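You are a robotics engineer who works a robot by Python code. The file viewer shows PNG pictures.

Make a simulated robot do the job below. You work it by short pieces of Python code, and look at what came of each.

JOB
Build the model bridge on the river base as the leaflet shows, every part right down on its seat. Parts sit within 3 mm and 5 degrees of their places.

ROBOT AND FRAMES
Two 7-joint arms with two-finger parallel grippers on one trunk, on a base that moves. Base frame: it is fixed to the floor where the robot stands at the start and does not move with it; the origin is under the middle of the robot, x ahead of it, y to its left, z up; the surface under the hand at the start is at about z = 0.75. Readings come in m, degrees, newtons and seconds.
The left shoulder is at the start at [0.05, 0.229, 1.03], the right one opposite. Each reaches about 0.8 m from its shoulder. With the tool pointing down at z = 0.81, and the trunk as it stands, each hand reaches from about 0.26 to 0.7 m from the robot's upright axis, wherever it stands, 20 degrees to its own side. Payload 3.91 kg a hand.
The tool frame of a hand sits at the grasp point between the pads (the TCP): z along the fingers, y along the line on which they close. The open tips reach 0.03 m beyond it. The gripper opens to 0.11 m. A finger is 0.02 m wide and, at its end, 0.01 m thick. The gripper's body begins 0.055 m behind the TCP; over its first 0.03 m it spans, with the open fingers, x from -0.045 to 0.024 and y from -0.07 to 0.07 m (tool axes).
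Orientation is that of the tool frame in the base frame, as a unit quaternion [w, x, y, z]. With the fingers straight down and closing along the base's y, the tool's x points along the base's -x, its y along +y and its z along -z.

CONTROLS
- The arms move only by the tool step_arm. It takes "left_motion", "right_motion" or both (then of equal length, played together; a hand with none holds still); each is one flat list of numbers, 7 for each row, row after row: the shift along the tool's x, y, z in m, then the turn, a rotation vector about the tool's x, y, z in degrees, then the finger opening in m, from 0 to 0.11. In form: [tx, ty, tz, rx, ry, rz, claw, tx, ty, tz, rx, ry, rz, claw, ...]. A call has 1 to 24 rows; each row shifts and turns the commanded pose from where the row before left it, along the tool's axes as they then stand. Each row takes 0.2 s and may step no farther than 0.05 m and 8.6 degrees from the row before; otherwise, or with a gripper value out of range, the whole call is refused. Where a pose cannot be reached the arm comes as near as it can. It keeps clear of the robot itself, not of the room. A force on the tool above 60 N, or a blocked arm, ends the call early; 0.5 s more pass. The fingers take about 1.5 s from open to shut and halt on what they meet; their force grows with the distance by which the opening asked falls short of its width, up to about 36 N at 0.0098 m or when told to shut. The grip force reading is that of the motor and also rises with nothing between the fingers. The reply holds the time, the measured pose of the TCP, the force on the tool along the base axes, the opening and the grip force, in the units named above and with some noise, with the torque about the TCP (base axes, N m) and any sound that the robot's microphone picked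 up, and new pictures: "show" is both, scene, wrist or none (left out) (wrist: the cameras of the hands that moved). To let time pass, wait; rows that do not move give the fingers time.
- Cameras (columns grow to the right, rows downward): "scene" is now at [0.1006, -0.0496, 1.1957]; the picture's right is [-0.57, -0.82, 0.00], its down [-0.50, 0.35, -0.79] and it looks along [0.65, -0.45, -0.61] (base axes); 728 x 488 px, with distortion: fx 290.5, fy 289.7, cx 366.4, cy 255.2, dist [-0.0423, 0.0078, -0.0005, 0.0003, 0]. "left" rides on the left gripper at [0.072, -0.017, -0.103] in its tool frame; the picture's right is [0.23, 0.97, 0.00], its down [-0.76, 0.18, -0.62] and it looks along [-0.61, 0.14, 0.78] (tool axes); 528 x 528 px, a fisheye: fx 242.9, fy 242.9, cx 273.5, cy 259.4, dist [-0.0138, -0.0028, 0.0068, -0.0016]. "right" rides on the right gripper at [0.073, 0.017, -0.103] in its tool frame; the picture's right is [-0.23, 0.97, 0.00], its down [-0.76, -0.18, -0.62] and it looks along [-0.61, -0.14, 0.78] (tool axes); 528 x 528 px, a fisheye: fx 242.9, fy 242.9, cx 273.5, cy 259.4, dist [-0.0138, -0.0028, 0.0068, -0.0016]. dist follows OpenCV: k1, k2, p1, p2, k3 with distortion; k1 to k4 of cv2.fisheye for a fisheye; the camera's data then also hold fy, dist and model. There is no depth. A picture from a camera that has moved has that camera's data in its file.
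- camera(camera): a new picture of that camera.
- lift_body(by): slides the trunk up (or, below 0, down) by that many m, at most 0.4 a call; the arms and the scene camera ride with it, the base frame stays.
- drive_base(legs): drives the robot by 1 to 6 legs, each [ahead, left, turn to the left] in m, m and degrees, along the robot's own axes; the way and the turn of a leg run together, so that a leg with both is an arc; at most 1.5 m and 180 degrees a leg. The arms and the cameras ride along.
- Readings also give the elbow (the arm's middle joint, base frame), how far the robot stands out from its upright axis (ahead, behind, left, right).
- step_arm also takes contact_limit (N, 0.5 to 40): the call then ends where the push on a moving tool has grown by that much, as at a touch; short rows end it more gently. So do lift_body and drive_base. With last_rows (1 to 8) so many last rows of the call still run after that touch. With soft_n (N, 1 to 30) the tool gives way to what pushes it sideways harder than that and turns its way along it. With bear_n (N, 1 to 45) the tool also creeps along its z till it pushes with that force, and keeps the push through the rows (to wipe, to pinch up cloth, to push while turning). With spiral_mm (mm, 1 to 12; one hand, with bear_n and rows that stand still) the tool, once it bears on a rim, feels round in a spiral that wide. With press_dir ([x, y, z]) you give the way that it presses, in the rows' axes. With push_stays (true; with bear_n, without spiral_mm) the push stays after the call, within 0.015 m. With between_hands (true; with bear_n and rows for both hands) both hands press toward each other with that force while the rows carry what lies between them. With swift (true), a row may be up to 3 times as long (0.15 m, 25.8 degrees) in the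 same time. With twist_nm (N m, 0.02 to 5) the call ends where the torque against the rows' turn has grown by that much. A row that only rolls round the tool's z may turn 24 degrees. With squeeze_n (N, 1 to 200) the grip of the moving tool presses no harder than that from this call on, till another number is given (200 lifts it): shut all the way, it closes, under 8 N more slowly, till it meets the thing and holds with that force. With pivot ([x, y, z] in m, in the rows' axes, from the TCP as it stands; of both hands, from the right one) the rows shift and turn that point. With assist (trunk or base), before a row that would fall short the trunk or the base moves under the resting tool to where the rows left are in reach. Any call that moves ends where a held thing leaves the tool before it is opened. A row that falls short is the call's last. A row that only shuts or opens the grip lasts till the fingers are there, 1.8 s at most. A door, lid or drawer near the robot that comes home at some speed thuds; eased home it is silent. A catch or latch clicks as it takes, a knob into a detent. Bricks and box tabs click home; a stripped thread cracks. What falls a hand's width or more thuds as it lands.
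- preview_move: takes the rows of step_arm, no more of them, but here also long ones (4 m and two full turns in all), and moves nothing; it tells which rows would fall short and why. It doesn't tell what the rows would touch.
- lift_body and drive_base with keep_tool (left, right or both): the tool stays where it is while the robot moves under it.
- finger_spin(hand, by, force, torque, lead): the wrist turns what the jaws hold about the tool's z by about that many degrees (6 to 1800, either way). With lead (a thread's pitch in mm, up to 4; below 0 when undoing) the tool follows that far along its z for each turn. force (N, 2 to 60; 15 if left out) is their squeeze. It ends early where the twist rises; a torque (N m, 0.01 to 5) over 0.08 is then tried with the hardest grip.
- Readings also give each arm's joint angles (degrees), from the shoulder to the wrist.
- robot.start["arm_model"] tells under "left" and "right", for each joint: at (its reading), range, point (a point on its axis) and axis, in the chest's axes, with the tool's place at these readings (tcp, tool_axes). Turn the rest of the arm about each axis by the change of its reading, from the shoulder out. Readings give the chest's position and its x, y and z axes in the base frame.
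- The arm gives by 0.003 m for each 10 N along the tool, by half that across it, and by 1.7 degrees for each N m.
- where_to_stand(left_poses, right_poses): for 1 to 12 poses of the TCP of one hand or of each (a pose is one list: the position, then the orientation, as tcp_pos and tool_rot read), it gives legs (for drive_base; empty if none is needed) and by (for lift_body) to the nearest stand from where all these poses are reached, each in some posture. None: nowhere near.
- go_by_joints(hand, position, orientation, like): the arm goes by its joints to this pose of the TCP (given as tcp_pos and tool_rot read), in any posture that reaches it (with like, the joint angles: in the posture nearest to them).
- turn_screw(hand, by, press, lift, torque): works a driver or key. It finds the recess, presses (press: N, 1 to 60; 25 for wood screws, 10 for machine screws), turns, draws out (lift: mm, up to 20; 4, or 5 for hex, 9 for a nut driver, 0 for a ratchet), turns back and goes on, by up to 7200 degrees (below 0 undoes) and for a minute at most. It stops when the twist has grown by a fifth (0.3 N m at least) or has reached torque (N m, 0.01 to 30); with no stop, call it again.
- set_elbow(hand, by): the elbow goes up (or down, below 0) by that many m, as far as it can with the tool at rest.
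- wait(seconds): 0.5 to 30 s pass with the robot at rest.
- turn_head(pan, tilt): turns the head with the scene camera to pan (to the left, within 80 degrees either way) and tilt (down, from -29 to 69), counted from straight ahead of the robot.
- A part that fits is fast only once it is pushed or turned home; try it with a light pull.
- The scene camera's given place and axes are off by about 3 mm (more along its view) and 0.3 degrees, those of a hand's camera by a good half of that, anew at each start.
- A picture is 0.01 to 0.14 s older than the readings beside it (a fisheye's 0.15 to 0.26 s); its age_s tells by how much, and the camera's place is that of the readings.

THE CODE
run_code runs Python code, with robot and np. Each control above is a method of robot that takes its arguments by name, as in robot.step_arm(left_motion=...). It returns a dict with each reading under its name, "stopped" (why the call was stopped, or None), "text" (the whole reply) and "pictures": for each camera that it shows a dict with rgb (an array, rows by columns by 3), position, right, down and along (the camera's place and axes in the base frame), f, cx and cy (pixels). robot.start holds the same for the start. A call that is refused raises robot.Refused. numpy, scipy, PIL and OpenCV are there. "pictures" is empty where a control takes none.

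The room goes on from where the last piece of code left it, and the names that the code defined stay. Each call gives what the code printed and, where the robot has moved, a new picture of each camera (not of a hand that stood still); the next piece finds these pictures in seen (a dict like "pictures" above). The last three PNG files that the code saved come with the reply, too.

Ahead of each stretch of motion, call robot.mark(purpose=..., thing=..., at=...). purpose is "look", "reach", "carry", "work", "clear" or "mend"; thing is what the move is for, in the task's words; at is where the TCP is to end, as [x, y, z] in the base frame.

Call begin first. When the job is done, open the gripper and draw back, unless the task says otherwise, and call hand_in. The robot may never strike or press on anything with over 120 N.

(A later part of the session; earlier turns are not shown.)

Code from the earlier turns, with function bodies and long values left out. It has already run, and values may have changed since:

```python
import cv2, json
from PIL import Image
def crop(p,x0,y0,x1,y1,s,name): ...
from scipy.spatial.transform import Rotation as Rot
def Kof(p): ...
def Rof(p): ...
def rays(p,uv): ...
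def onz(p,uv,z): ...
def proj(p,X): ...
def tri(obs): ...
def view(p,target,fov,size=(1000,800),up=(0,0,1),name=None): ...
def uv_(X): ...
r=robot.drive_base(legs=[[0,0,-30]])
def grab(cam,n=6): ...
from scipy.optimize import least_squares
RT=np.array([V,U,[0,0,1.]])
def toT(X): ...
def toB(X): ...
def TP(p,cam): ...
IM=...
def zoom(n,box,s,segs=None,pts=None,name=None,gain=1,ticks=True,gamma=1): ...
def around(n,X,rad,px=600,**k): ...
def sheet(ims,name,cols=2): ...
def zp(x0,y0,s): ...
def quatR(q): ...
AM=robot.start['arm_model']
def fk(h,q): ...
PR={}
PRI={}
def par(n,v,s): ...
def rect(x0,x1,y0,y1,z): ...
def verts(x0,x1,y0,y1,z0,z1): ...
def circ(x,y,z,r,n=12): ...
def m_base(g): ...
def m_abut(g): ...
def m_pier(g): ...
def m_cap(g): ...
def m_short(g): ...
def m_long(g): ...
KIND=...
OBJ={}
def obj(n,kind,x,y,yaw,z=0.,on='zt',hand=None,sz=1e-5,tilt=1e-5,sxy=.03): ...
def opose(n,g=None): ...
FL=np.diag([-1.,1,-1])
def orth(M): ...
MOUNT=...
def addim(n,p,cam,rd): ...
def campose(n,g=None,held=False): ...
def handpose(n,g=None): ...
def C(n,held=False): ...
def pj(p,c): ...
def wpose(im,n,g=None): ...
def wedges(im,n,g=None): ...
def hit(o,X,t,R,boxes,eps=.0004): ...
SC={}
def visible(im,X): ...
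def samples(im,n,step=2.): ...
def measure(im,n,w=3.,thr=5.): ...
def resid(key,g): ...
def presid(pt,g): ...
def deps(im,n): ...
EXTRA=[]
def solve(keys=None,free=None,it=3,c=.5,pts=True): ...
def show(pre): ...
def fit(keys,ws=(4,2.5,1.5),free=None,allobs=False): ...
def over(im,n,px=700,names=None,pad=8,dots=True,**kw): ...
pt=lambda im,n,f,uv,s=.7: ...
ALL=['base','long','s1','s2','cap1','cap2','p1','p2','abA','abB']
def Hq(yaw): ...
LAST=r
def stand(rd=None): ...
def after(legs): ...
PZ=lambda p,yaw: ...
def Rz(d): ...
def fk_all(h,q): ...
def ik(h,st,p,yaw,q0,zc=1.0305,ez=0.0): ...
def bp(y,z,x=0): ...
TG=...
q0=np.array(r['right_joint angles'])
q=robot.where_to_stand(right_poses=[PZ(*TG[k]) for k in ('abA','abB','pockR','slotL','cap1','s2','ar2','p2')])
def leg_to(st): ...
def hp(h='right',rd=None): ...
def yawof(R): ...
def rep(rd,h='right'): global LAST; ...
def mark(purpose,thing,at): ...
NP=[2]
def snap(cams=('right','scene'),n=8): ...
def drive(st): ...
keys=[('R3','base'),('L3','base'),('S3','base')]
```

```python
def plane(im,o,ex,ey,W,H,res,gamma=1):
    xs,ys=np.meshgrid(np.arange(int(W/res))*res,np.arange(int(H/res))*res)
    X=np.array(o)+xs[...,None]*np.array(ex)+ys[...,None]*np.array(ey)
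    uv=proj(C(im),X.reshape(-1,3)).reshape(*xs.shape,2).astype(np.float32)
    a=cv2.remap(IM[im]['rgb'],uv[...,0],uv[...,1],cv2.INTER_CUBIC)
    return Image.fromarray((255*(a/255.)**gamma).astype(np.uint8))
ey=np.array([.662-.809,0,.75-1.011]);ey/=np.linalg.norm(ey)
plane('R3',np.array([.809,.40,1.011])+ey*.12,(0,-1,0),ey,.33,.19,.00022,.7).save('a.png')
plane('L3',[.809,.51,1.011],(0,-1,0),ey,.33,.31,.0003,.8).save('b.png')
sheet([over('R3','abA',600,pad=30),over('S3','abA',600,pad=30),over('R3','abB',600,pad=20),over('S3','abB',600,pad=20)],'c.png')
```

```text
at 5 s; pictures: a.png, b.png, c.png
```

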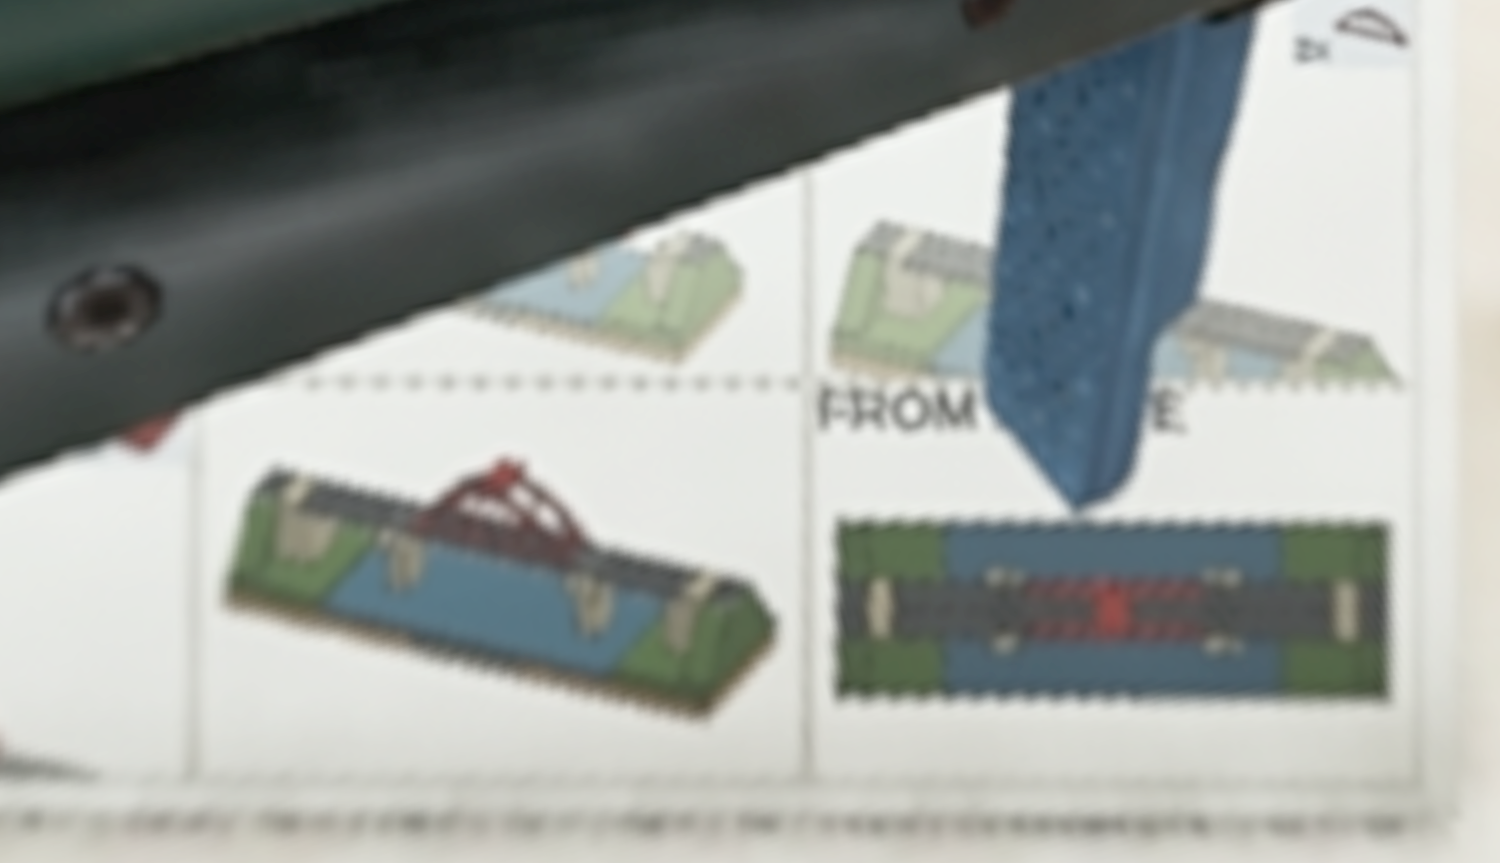

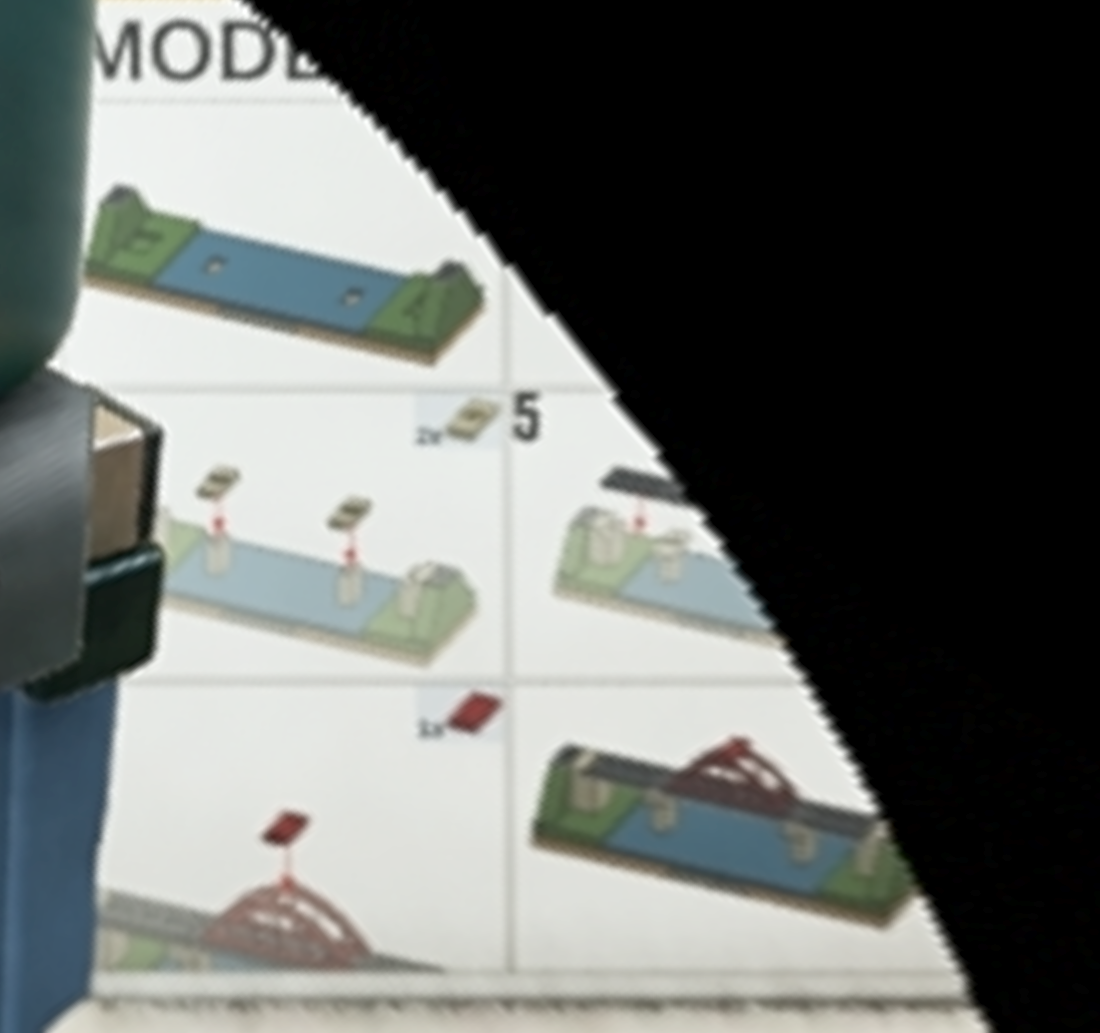

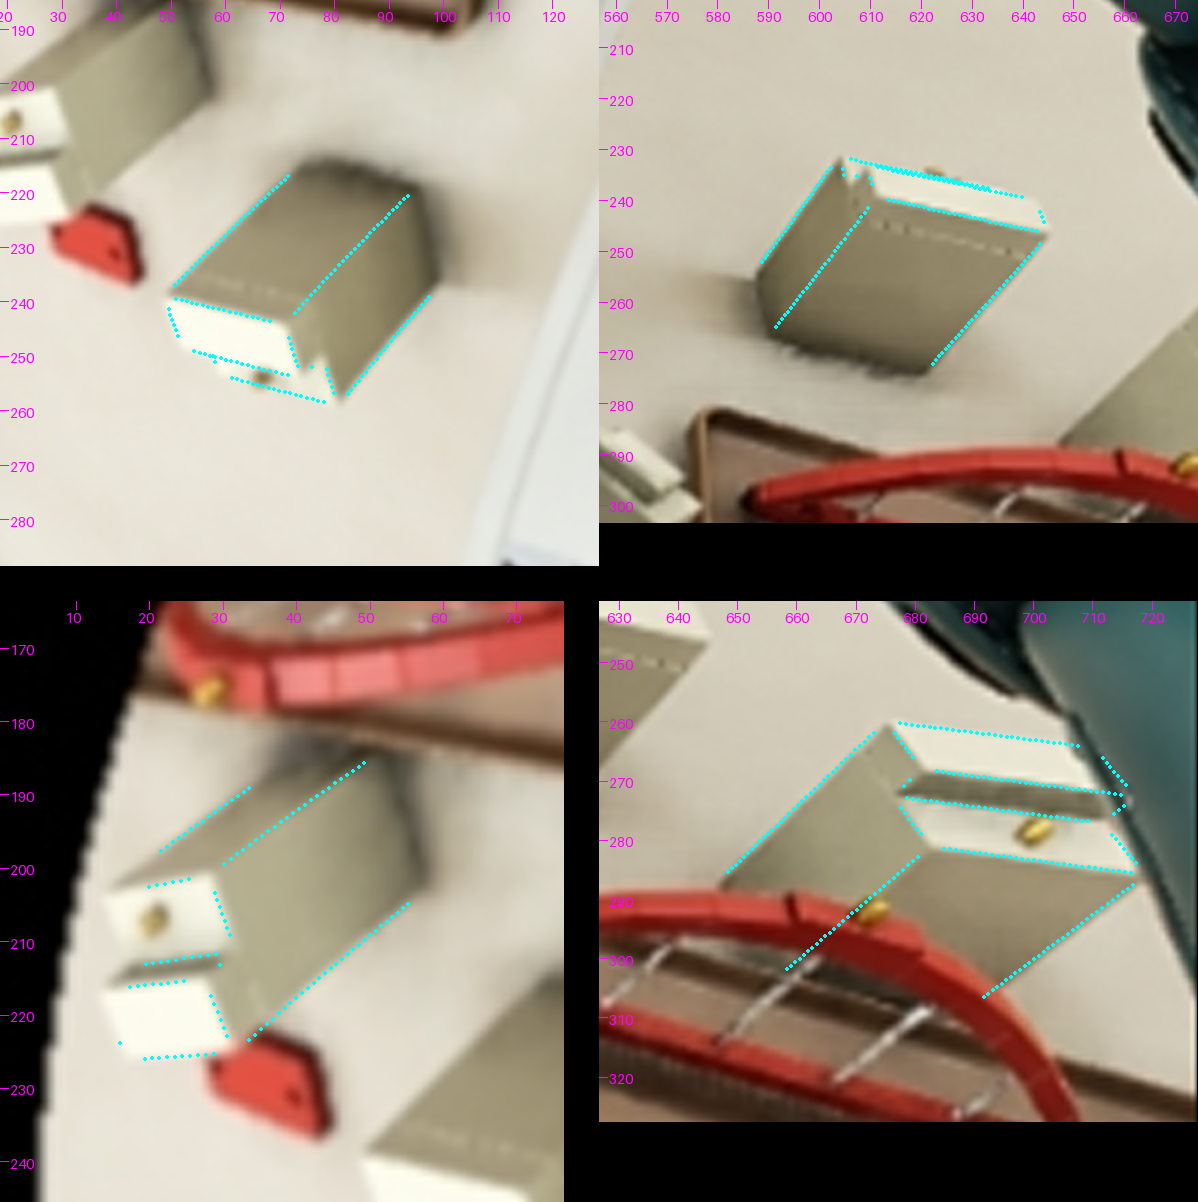

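```python
keys=[(i,o) for i in ('R3','S3') for o in ('abA','abB','p1','s1')]+[('S3','long')]
fit(keys,(1.5,1.2),allobs=True);show('A_');show(('abA','abB'))
def rounded(P_,rad):
    P_=[np.array(p,float) for p in P_];out=[P_[0]]
    for i in range(1,len(P_)-1):
        a,b,c=P_[i-1],P_[i],P_[i+1];la,lc=np.linalg.norm(a-b),np.linalg.norm(c-b);rr=rad[i-1] if np.ndim(rad) else rad
        ra=min(rr,la*(.5 if i>1 else .9));rc=min(rr,lc*(.5 if i<len(P_)-2 else .9))
        s,e=b+(a-b)*ra/la,b+(c-b)*rc/lc
        out+=[(1-t)**2*s+2*t*(1-t)*b+t*t*e for t in np.linspace(0,1,15)]
    out.append(P_[-1]);out=np.array(out);s=np.r_[0,np.cumsum(np.linalg.norm(np.diff(out,axis=0),axis=1)+1e-9)]
    ss=np.linspace(0,s[-1],400);return np.stack([np.interp(ss,s,out[:,k]) for k in range(3)],1)
def plan(pts,dyaw=0,w=None,h='right',rad=.06,yspan=(0,1),v=.045,om=8.4,n=None,start=None,ease=1.5,Rend=None,wspan=(0,.7),w0=None):
    p0,R0_=start or hp(h);X=rounded([p0]+list(pts),rad);f=np.linspace(0,1,len(X))
    fy=np.clip((f-yspan[0])/(yspan[1]-yspan[0]),0,1)
    y0=yawof(R0_);Re=Rend if Rend is not None else Rz(y0+dyaw)
    res=Rot.from_matrix((Rz(dyaw)@R0_).T@Re).as_rotvec()
    eff=np.r_[0,np.cumsum(np.maximum(np.linalg.norm(np.diff(X,axis=0),axis=1)/v,(abs(dyaw)+np.degrees(np.linalg.norm(res)))*np.diff(fy)/om)+1e-9)]
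    N=n or max(2,int(np.ceil(eff[-1]+ease)))
    e=max(1e-3,min(N-eff[-1],N/2,max(ease,N*.25)));t=np.linspace(0,N,2001);vel=np.minimum(1,np.minimum(t,N-t)/e);s=np.cumsum(vel);s=s/s[-1]*eff[-1]
    fi=np.interp(np.interp(np.arange(1,N+1),t,s),eff,f);fi[-1]=1
    w0=w0 if w0 is not None else WCMD[h];w=w0 if w is None else w
    out=[]
    for g_ in fi:
        p=np.array([np.interp(g_,f,X[:,k]) for k in range(3)]);a=np.interp(g_,f,fy)
        out.append((p,Rz(dyaw*a)@R0_@Rot.from_rotvec(res*a).as_matrix(),w0+(w-w0)*np.clip((g_-wspan[0])/(wspan[1]-wspan[0]),0,1)))
    return (p0,R0_),out
def torows(pl):
    (p,R),out=pl;rows=[]
    for q,Rq,w in out:
        Rt=R@FL;rows+=[*(Rt.T@(q-p)),*Rot.from_matrix(Rt.T@Rq@FL).as_rotvec(degrees=True),w];p,R=q,Rq
    return [round(float(x),6) for x in rows]
WCMD={'left':.11,'right':.11}
def turn_to(yaw,near,h='right'):
    d=yaw-yawof(hp(h)[1]);return d-360*np.round((d-near)/360)
def prev(**k): print(robot.preview_move(**{a+'_motion':torows(b) for a,b in k.items()})['text'])
def go(right=None,left=None,**kw):
    m={}
    for h,pl in (('right',right),('left',left)):
        if pl: m[h+'_motion']=torows(pl);WCMD[h]=pl[1][-1][2]
    rd=robot.step_arm(**m,**kw);rep(rd,'right' if right else 'left');return rd
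def rel(p): s=stand();return Rz(s[2])@np.array(p,float)+[s[0],s[1],0]
A=opose('abA')[0]
pr=plan([[.64,.02,.95],[A[0],A[1],.925]],dyaw=-188,w=.085,rad=.12,n=24)
pl=plan([rel([.27,.40,.95])],dyaw=45,h='left',n=24)
print(len(pr[1]),np.abs(np.array(torows(pr)).reshape(-1,7)).max(0))
prev(right=pr,left=pl)
```

```text
{('R3', 'abA'): (60, 0.14), ('R3', 'abB'): (58, 0.07), ('R3', 'p1'): (63, 0.07), ('R3', 's1'): (20, 0.14), ('S3', 'abA'): (76, 0.11), ('S3', 'abB'): (120, 0.12), ('S3', 'p1'): (60, 0.13), ('S3', 's1'): (134, 0.05), ('S3', 'long'): (86, 0.15)}
A_x=28.8(0.2)  A_y=20.1(0.1)  A_h=65.1(1.5)  A_t=20.1(0.3)  A_H=77.1(1.5)
abA.x=790.1(1.1)  abA.y=-62.5(0.7)  abA.yaw=94.33(0.50)  abB.x=740.9(1.0)  abB.y=-168.4(0.8)  abB.yaw=-76.08(0.39)
24 [0.0169 0.0171 0.0025 0.     0.     8.4    0.1095]
every row is in reach
at 5 s; pictures: scene
```

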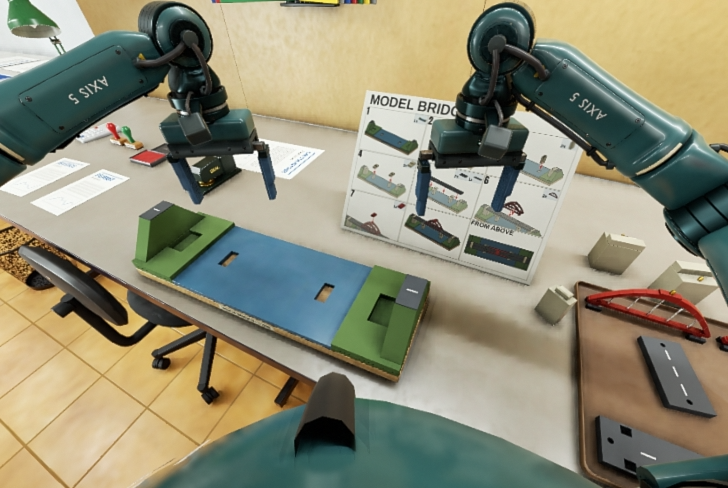

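```python
mark('reach','first abutment',[A[0],A[1],.925])
go(right=pr,left=pl)
a,b=snap()
keys=[(a,o) for o in ('abA','abB','p1','s1')]
fit(keys,(3,2),free=lambda n:'~' in n);fit(keys+[(b,'base')],(1.5,1.2),allobs=True)
for p_ in ('A_',('scene','right'),('zt','base','abA','abB'),(a,b)): show(p_)
print(handpose(a)[0],hp()[0])
sheet([over(a,'abA',700,pad=20),over(a,'abB',700,pad=20)],'a.png')
zoom(a,(0,0,528,330),2.8,name='b.png');
```

```text
t 10.4 stopped None | pos [ 0.7902 -0.0621  0.9244] yaw -158.18 tilt [-0.13  0.19] F [ 0.3  0.5 -0.2] M [-0.    0.01  0.01] w 0.0848 gf 0.0 q [96.9, 68.0, -83.2, 66.3, -93.1, 103.2, 6.1] elbow [ 0.52 -0.18  1.05] stand [ 0.109  0.171 29.8  ]
   >> ["left joints allow a turn about the tool's z of: [70.0, -270.0]", "right joints allow a turn about the tool's z of: [160.0, -170.0]"]
pictures ['R4', 'S4']
{('R4', 'abA'): (157, 0.49), ('R4', 'abB'): (44, 0.37), ('R4', 's1'): (4, 1.38)}
{('R4', 'abA'): (157, 0.17), ('R4', 'abB'): (47, 0.22), ('S4', 'base'): (319, 0.06)}
A_x=28.9(0.1)  A_y=20.1(0.1)  A_h=66.1(1.4)  A_t=20.0(0.2)  A_H=77.9(1.4)
scene0=2.1(0.6)  scene1=1.3(0.7)  scene2=-7.5(0.8)  scene3=0.26(0.06)  scene4=-0.26(0.06)  scene5=0.30(0.05)  right0=-0.7(0.2)  right1=2.4(0.4)  right2=-3.6(0.7)  right3=-0.08(0.06)  right4=0.04(0.05)  right5=-0.22(0.05)
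zt=750.6(1.4)  ztray=2.6(1.6)  base.x=458.5(0.5)  base.y=529.0(0.5)  base.yaw=2.05(0.05)  abA.x=789.1(0.5)  abA.y=-63.9(0.4)  abA.yaw=93.50(0.31)  abB.x=739.1(0.5)  abB.y=-169.3(0.5)  abB.yaw=-76.32(0.33)
R4~0=0.3(0.5)  R4~1=0.7(0.4)  R4~2=-0.3(0.4)  R4~3=0.05(0.06)  R4~4=-0.03(0.06)  R4~5=0.02(0.06)  S4~0=-0.0(0.4)  S4~1=-0.0(0.4)  S4~2=-0.0(0.4)  S4~3=0.00(0.04)  S4~4=0.01(0.05)  S4~5=0.01(0.04)
[ 0.7899 -0.0607  0.9264] [ 0.7902 -0.0621  0.9244]
at 10 s; pictures: scene, right, left, a.png, b.png
```

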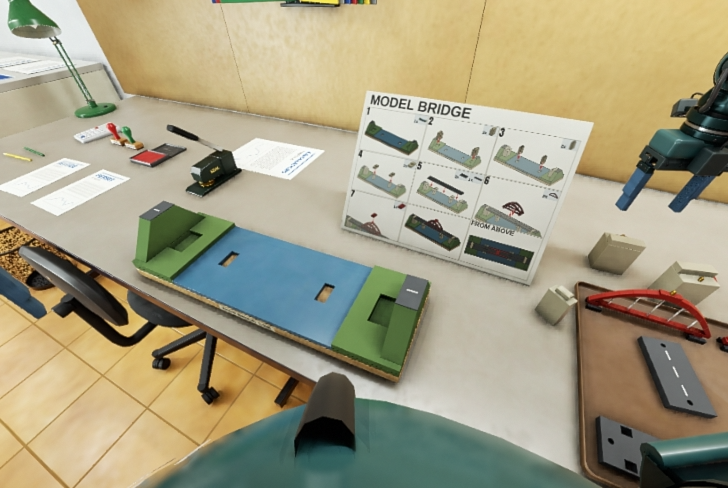

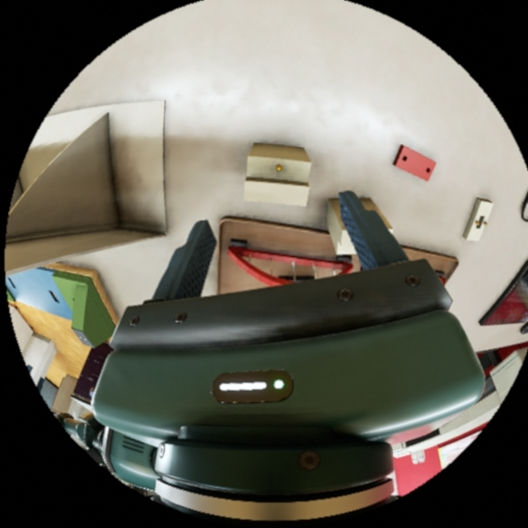

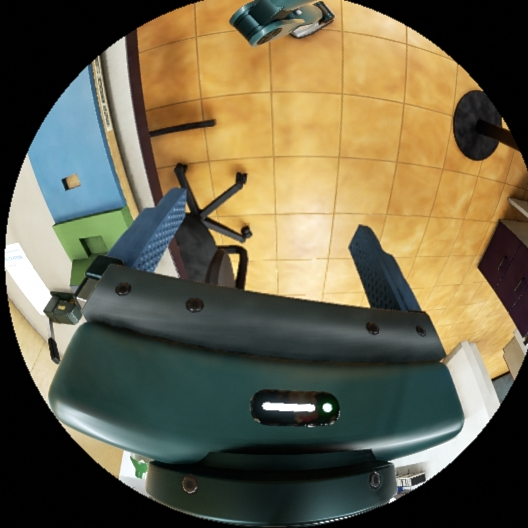

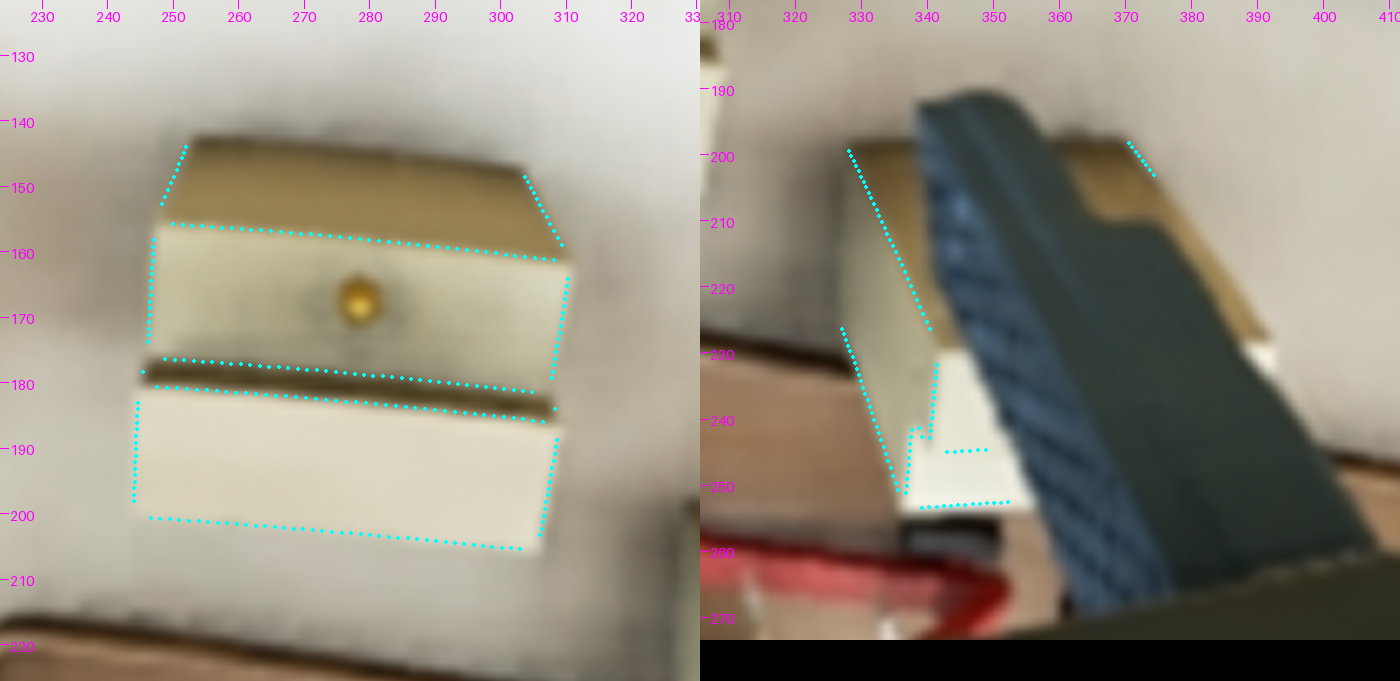

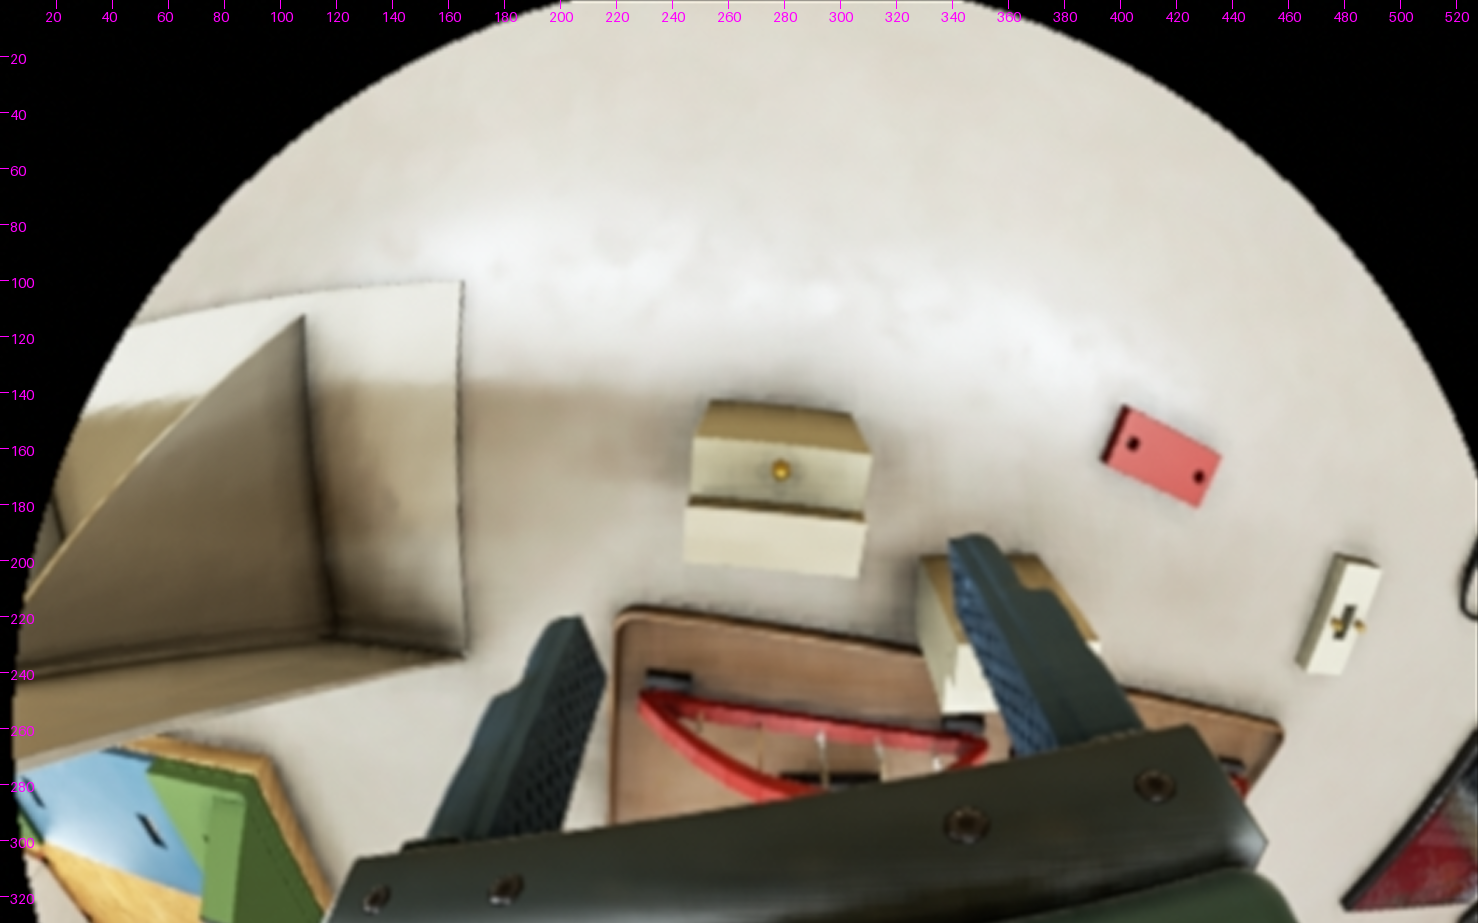

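```python
def mountstat(c):
    out=[]
    for n,p in IM.items():
        if p['cam']==c and 'hands' in p:
            t,R=p['hands'][c][:2];out.append(np.r_[R.T@(p['position']-t)*1000,Rot.from_matrix(R.T@p['R']@MOUNT[c][1].T).as_rotvec(degrees=True)]);print(n,out[-1].round(2))
    print('mean',np.mean(out,0).round(2),'sd',np.std(out,0).round(2),MOUNT[c][0]*1000)
mountstat('right');mountstat('left')
def m_brace(g):
    x,y,h,p,r=[g['K_'+k] for k in 'x y h p r'.split()]
    return rect(-x,x,-y,y,h)+circ(p,0,h,r)+circ(-p,0,h,r),[(-x,x,-y,y,0,h)]
KIND['brace']=(m_brace,'K_')
hs=onz(C('R4'),[(404.2,157.8),(427.7,169.7)],.758);print(hs,np.linalg.norm(hs[0]-hs[1]))
for k,v in dict(x=.028,y=.016,h=.008,p=.021,r=.003).items(): par('K_'+k,v,.01)
d=hs[0]-hs[1];obj('brace','brace',*hs.mean(0)[:2],np.degrees(np.arctan2(d[1],d[0])));ALL.append('brace')
for n in SC: SC[n].append('brace')
keys=[('R4','brace'),('R3','brace'),('S2','brace'),('R4','cap2'),('R4','base')]
fit(keys[:4],(3,2),free=lambda n:n.startswith(('K_','brace','cap2')));fit(keys,(2,1.5,1.2),allobs=True)
for p_ in ('A_','K_','C_',('scene','right'),('zt','base','abA','abB','brace','cap2'),'R4'): show(p_)
sheet([over('R4','brace',500),over('R3','brace',500),over('R4','cap2',500),over('R4','base',500)],'a.png')
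view(IM['S4'],[.735,.29,.88],46,size=(1400,1050),name='b.png');
```

```text
R0 [-72.9   18.5  101.8    0.06  -0.    -0.02]
R2 [-74.09  18.3  103.7   -0.01  -0.01   0.01]
R3 [-73.99  18.31 103.3    0.01  -0.01   0.03]
R4 [-73.13  16.53 105.07   0.    -0.17   0.05]
mean [-73.53  17.91 103.47   0.01  -0.05   0.02] sd [0.52 0.8  1.16 0.02 0.07 0.02] [-73.2  17.4 102.9]
L0 [-72.6  -15.9  104.1   -0.    -0.01   0.02]
L2 [-73.23 -14.88 102.8    0.09  -0.01  -0.05]
L3 [-73.01 -15.58 103.75   0.02  -0.     0.05]
mean [-72.95 -15.46 103.55   0.03  -0.01   0.01] sd [0.26 0.43 0.55 0.04 0.   0.04] [-72.4 -16.7 103.2]
[[ 0.832  -0.2188  0.758 ]
 [ 0.8283 -0.261   0.758 ]] 0.042353104473731806
{('R4', 'brace'): (72, 0.12), ('R3', 'brace'): (14, 0.23), ('S2', 'brace'): (13, 0.11), ('R4', 'cap2'): (52, 0.16)}
{('R4', 'brace'): (73, 0.12), ('R3', 'brace'): (14, 0.15), ('S2', 'brace'): (13, 0.13), ('R4', 'cap2'): (52, 0.09), ('R4', 'base'): (62, 0.21)}
A_x=28.8(0.1)  A_y=20.1(0.1)  A_h=66.9(1.4)  A_t=20.0(0.2)  A_H=78.6(1.4)
K_x=29.1(0.3)  K_y=15.1(0.2)  K_h=8.2(1.5)  K_p=20.9(0.2)  K_r=2.8(0.1)
C_x=38.2(0.2)  C_y=18.4(0.2)  C_h=13.7(1.5)  C_a=12.0(0.5)  C_b=5.5(0.3)  C_p=10.0(10.0)
scene0=1.9(0.6)  scene1=1.5(0.7)  scene2=-7.4(0.8)  scene3=0.30(0.06)  scene4=-0.24(0.06)  scene5=0.26(0.05)  right0=-0.5(0.2)  right1=2.3(0.4)  right2=-3.6(0.7)  right3=-0.15(0.06)  right4=-0.04(0.05)  right5=-0.30(0.05)
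zt=750.7(1.4)  ztray=1.9(0.8)  base.x=458.6(0.5)  base.y=528.8(0.5)  base.yaw=2.07(0.05)  cap2.x=785.5(0.7)  cap2.y=-408.3(0.9)  cap2.yaw=9.87(0.90)  abA.x=789.0(0.4)  abA.y=-63.6(0.4)  abA.yaw=93.56(0.31)  abB.x=739.0(0.5)  abB.y=-168.8(0.5)  abB.yaw=-76.30(0.33)  brace.x=830.0(0.6)  brace.y=-238.3(0.7)  brace.yaw=85.17(0.38)
R4~0=0.3(0.5)  R4~1=0.5(0.4)  R4~2=-0.3(0.3)  R4~3=0.16(0.05)  R4~4=0.01(0.05)  R4~5=0.06(0.05)
at 10 s; pictures: a.png, b.png
```

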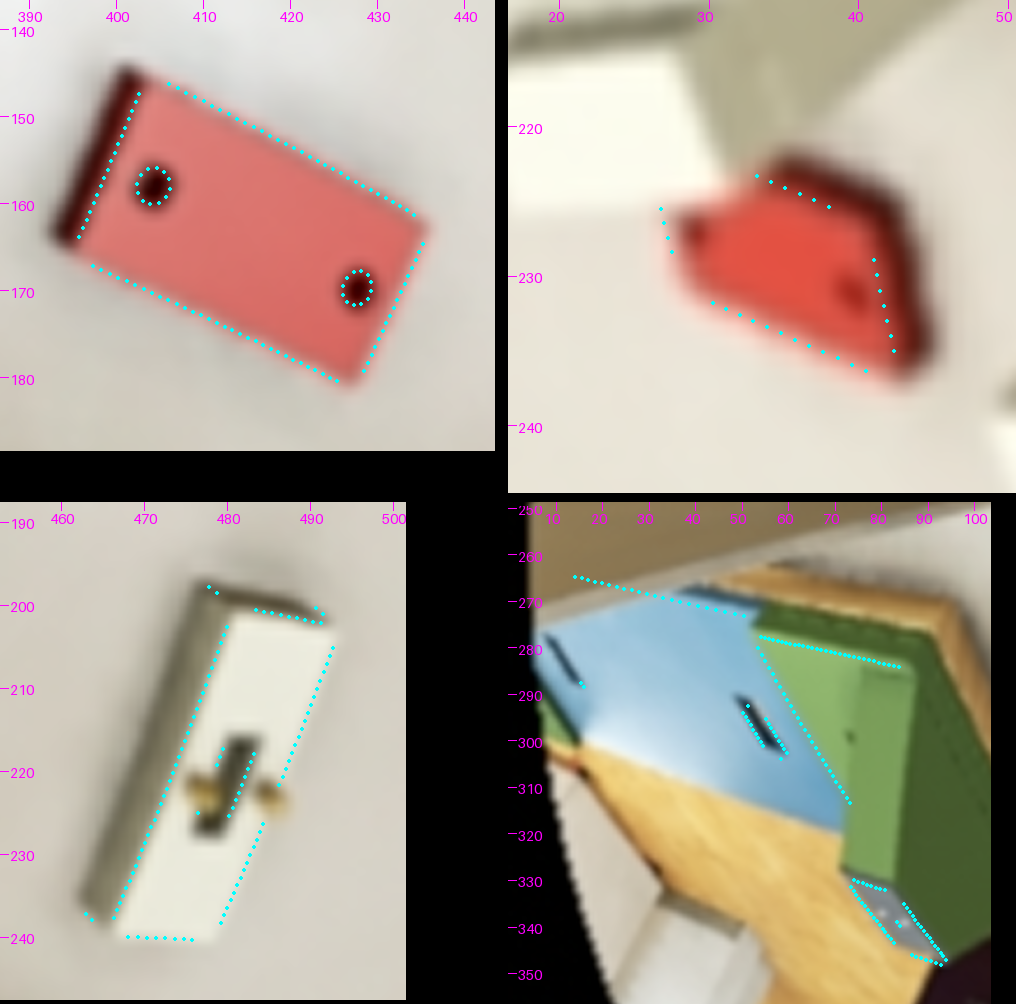

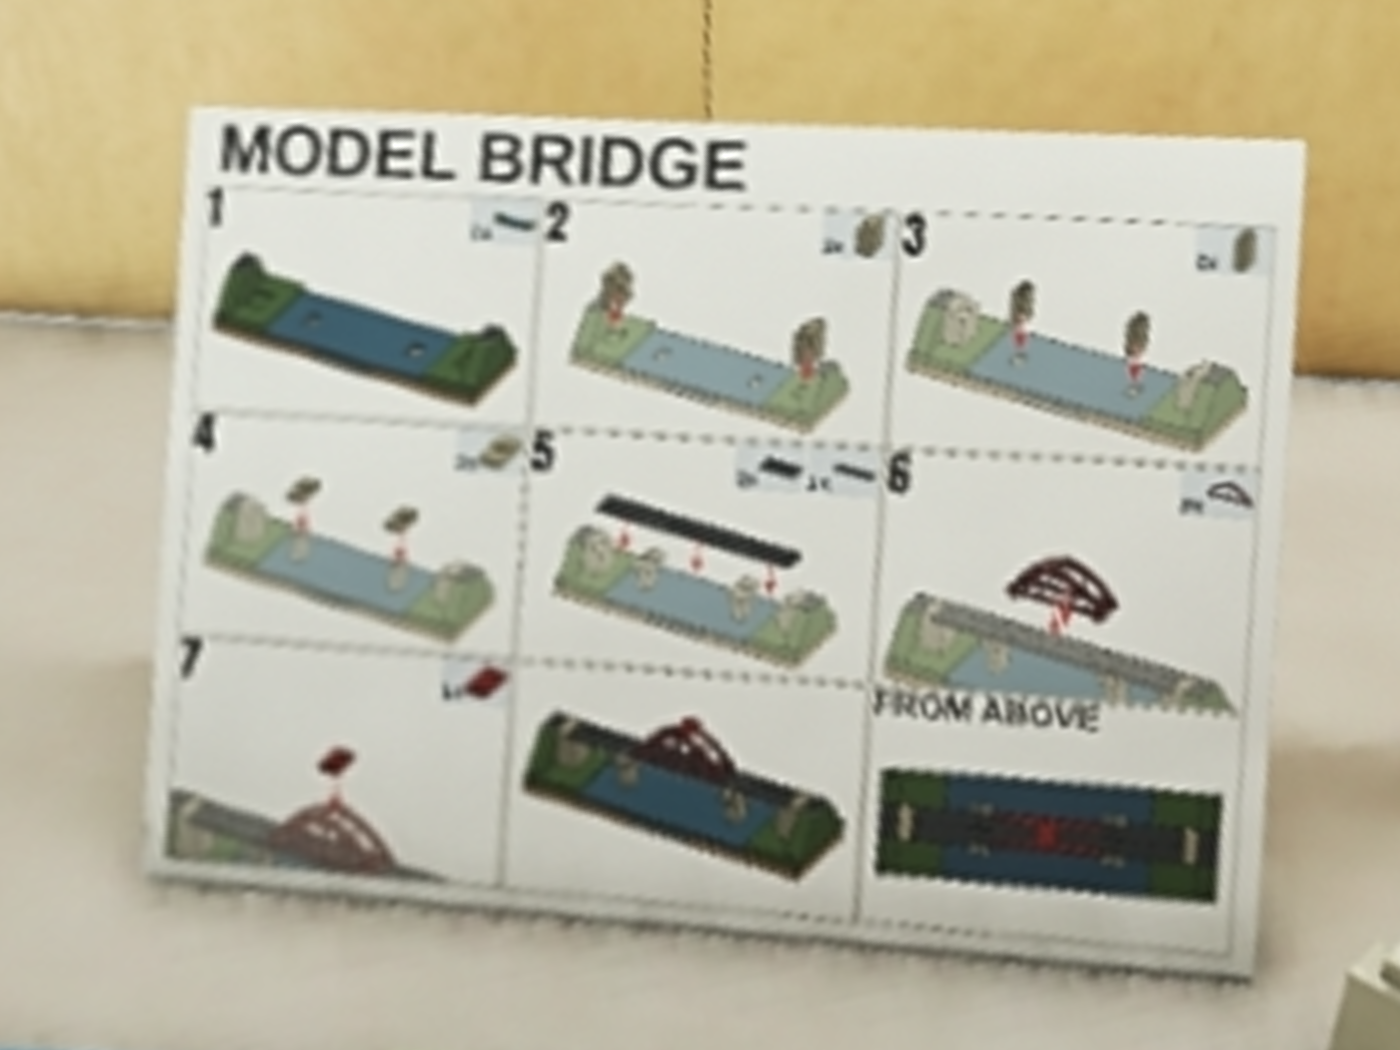

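```python
KIND['leaf']=(lambda g:([((0,0,0),(0,0,0))],[(.655+.148*k/10,.665+.148*(k+1)/10,.078,.50,.26*k/10,.262*(k+1)/10) for k in range(10)]+[(.66,.86,.078,.5,0,.004)]),'Z_')
obj('leaf','leaf',0,0,0,sxy=1e-6);ALL.append('leaf')
for n in SC: SC[n].append('leaf')
fit([('R4','base')],(1.5,1.2),allobs=True);show(('scene','right','R4','abA'))
def oyaw(n): return np.degrees(PR[n+'.yaw'])
def hold(w,n=1,h='right',**kw):
    rd=robot.step_arm(**{h+'_motion':[0,0,0,0,0,0,w]*n},**kw);WCMD[h]=w;rep(rd,h);return rd
def best(im,h='right'):
    p1,R1=handpose(im);p2,R2_=hp(h);return .6*p1+.4*p2,orth(.7*R1+.3*R2_)
A=opose('abA')[0];tgt=np.array([A[0],A[1],.821])
mark('reach','first abutment',tgt)
go(right=plan([tgt],dyaw=turn_to(oyaw('abA')+90,-18),w=.078,yspan=(0,.55),v=.025,start=best('R4')))
hold(0,squeeze_n=25)
a,b=snap()
sheet([over(a,'abA',800,pad=30),over(b,'abA',700,pad=30)],'a.png');print(handpose(a)[0])
```

```text
{('R4', 'base'): (60, 0.25)}
scene0=2.0(0.6)  scene1=1.6(0.7)  scene2=-7.3(0.8)  scene3=0.31(0.06)  scene4=-0.24(0.06)  scene5=0.26(0.05)  right0=-0.5(0.2)  right1=2.2(0.4)  right2=-3.4(0.7)  right3=-0.15(0.06)  right4=-0.04(0.05)  right5=-0.31(0.05)  abA.x=788.9(0.4)  abA.y=-63.5(0.4)  abA.yaw=93.58(0.31)  R4~0=0.3(0.5)  R4~1=0.6(0.4)  R4~2=-0.3(0.3)  R4~3=0.17(0.05)  R4~4=0.01(0.05)  R4~5=0.10(0.05)
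t 12.3 stopped None | pos [ 0.79   -0.0667  0.821 ] yaw -176.28 tilt [-0.15 -0.2 ] F [-0.  -0.4  0. ] M [0.03 0.   0.  ] w 0.0782 gf 0.0 q [83.9, 70.6, -85.2, 69.3, -91.6, 88.2, 24.9] elbow [ 0.52 -0.19  1.02] stand [ 0.109  0.171 29.8  ]
   >> ["right joints allow a turn about the tool's z of: [140.0, -190.0]"]
t 13.8 stopped None | pos [ 0.79   -0.0667  0.8209] yaw -176.28 tilt [-0.15 -0.2 ] F [-0.5 -0.3  0.1] M [-0.02 -0.01  0.02] w 0.0579 gf 21.5 q [83.9, 70.6, -85.2, 69.3, -91.6, 88.2, 24.9] elbow [ 0.52 -0.19  1.02] stand [ 0.109  0.171 29.8  ]
   >> ["right joints allow a turn about the tool's z of: [140.0, -190.0]"]
pictures ['R5', 'S5']
[ 0.7882 -0.065   0.8199]
at 14 s; pictures: scene, right, a.png
```

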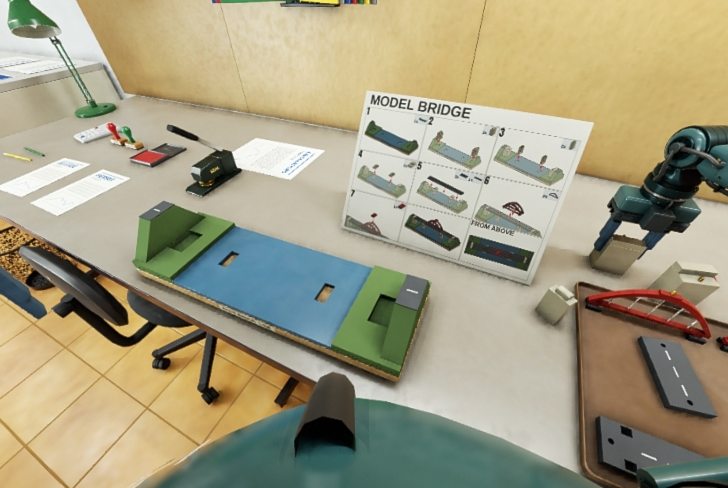

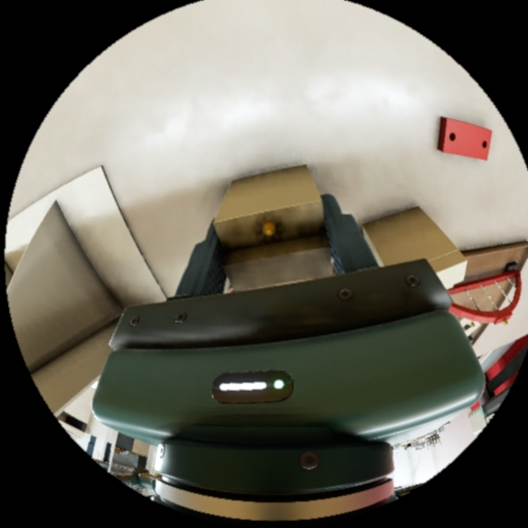

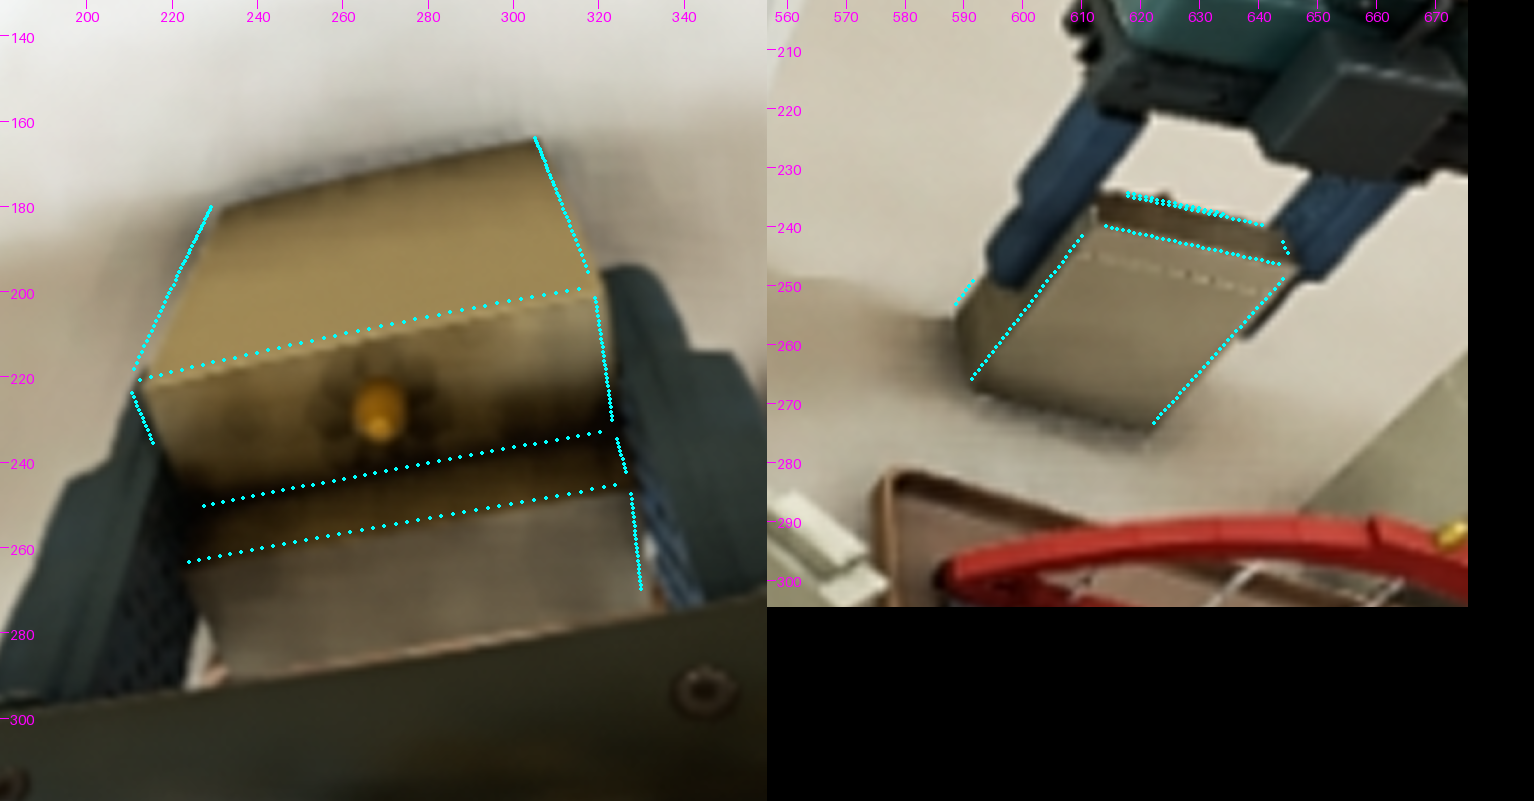

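```python
def m_abut2(g):
    E,S=m_abut(g);return E+rect(-g['A_x'],g['A_x'],-g['A_y'],g['A_y'],0),S
def m_pier2(g):
    E,S=m_pier(g);return E+rect(-g['P_x'],g['P_x'],-g['P_y'],g['P_y'],0),S
KIND['abut']=(m_abut2,'A_');KIND['pier']=(m_pier2,'P_')
EXTRA.append((['A_x'],lambda g:(g['A_x']-.029)/.0002))
def take(n,im,h='right',others=()):
    t,R=opose(n);th,Rh=handpose(im);tl=Rh.T@(t-th);Rl=Rh.T@R;m=n+'_h'
    yl=yawof(Rl);obj(m,OBJ[n]['kind'],tl[0],0,90*np.round(yl/90),z=tl[2],on=None,hand=h,sz=.003,tilt=np.radians(.4),sxy=.003)
    PRI[m+'.y']=(0,.0003);PRI[m+'.yaw']=(PR[m+'.yaw'],np.radians(.3))
    ALL.remove(n);ALL.append(m)
    for i in (im,*others): SC[i]=list(ALL)
    on=OBJ[n]['on'].split()
    EXTRA.append((deps(im,m)+on,lambda g:(wpose(im,m,g)[0][2]-sum(g[k] for k in on))/.0002))
    return m
m=take('abA','R5',others=['S5'])
keys=[('R5',m),('R5','brace'),('R5','abB')]
fit(keys,(3,2),free=lambda n:n.startswith((m,'R5~')));fit(keys,(1.5,1.2),allobs=True)
for p_ in ('A_',('scene','right'),('zt','base',m),'R5'): show(p_)
sheet([over('R5',m,700,pad=20),over('R5','abB',600,pad=20)],'a.png')
def seat(kind,s=1,x=0):
    t,R=opose('base');g=PR
    y,z={'abut':((g['B_p0']+g['B_yr'])/2,g['B_hm']-g['A_H'])}[kind]
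    return t+R@[x,s*y,z],R@Rz(0 if s>0 else 180)
def hand_for(m,t,R,dz=0):
    tl,Rl=opose(m);Rh=R@Rz(-yawof(Rl));return t+[0,0,dz]-Rh@tl,Rh
t,R=seat('abut',-1);ph,Rh=hand_for(m,t,R);print(t,ph,yawof(Rh),handpose('R5')[0])
```

```text
{('R5', 'abA_h'): (197, 0.23), ('R5', 'brace'): (93, 0.25), ('R5', 'abB'): (81, 0.37)}
{('R5', 'abA_h'): (195, 0.19), ('R5', 'brace'): (93, 0.17), ('R5', 'abB'): (81, 0.07)}
A_x=28.9(0.1)  A_y=20.1(0.1)  A_h=66.9(0.5)  A_t=20.1(0.2)  A_H=78.6(0.5)
scene0=2.1(0.6)  scene1=1.4(0.7)  scene2=-7.1(0.8)  scene3=0.28(0.06)  scene4=-0.27(0.05)  scene5=0.26(0.05)  right0=-0.5(0.2)  right1=2.4(0.4)  right2=-3.3(0.7)  right3=-0.09(0.06)  right4=-0.02(0.04)  right5=-0.31(0.05)
zt=750.6(0.8)  ztray=2.3(0.8)  base.x=458.7(0.4)  base.y=529.1(0.4)  base.yaw=2.08(0.05)  abA_h.x=0.7(0.3)  abA_h.y=-0.1(0.2)  abA_h.z=-69.4(0.8)  abA_h.yaw=-89.99(0.22)  abA_h.rx=0.02(0.19)  abA_h.ry=0.06(0.22)
R5~0=0.2(0.4)  R5~1=-0.5(0.4)  R5~2=0.2(0.3)  R5~3=-0.07(0.05)  R5~4=-0.04(0.06)  R5~5=-0.02(0.06)
[0.4669 0.3041 0.78  ] [0.467  0.3048 0.8494] -87.93286803643653 [ 0.7884 -0.0656  0.82  ]
at 14 s; pictures: a.png
```

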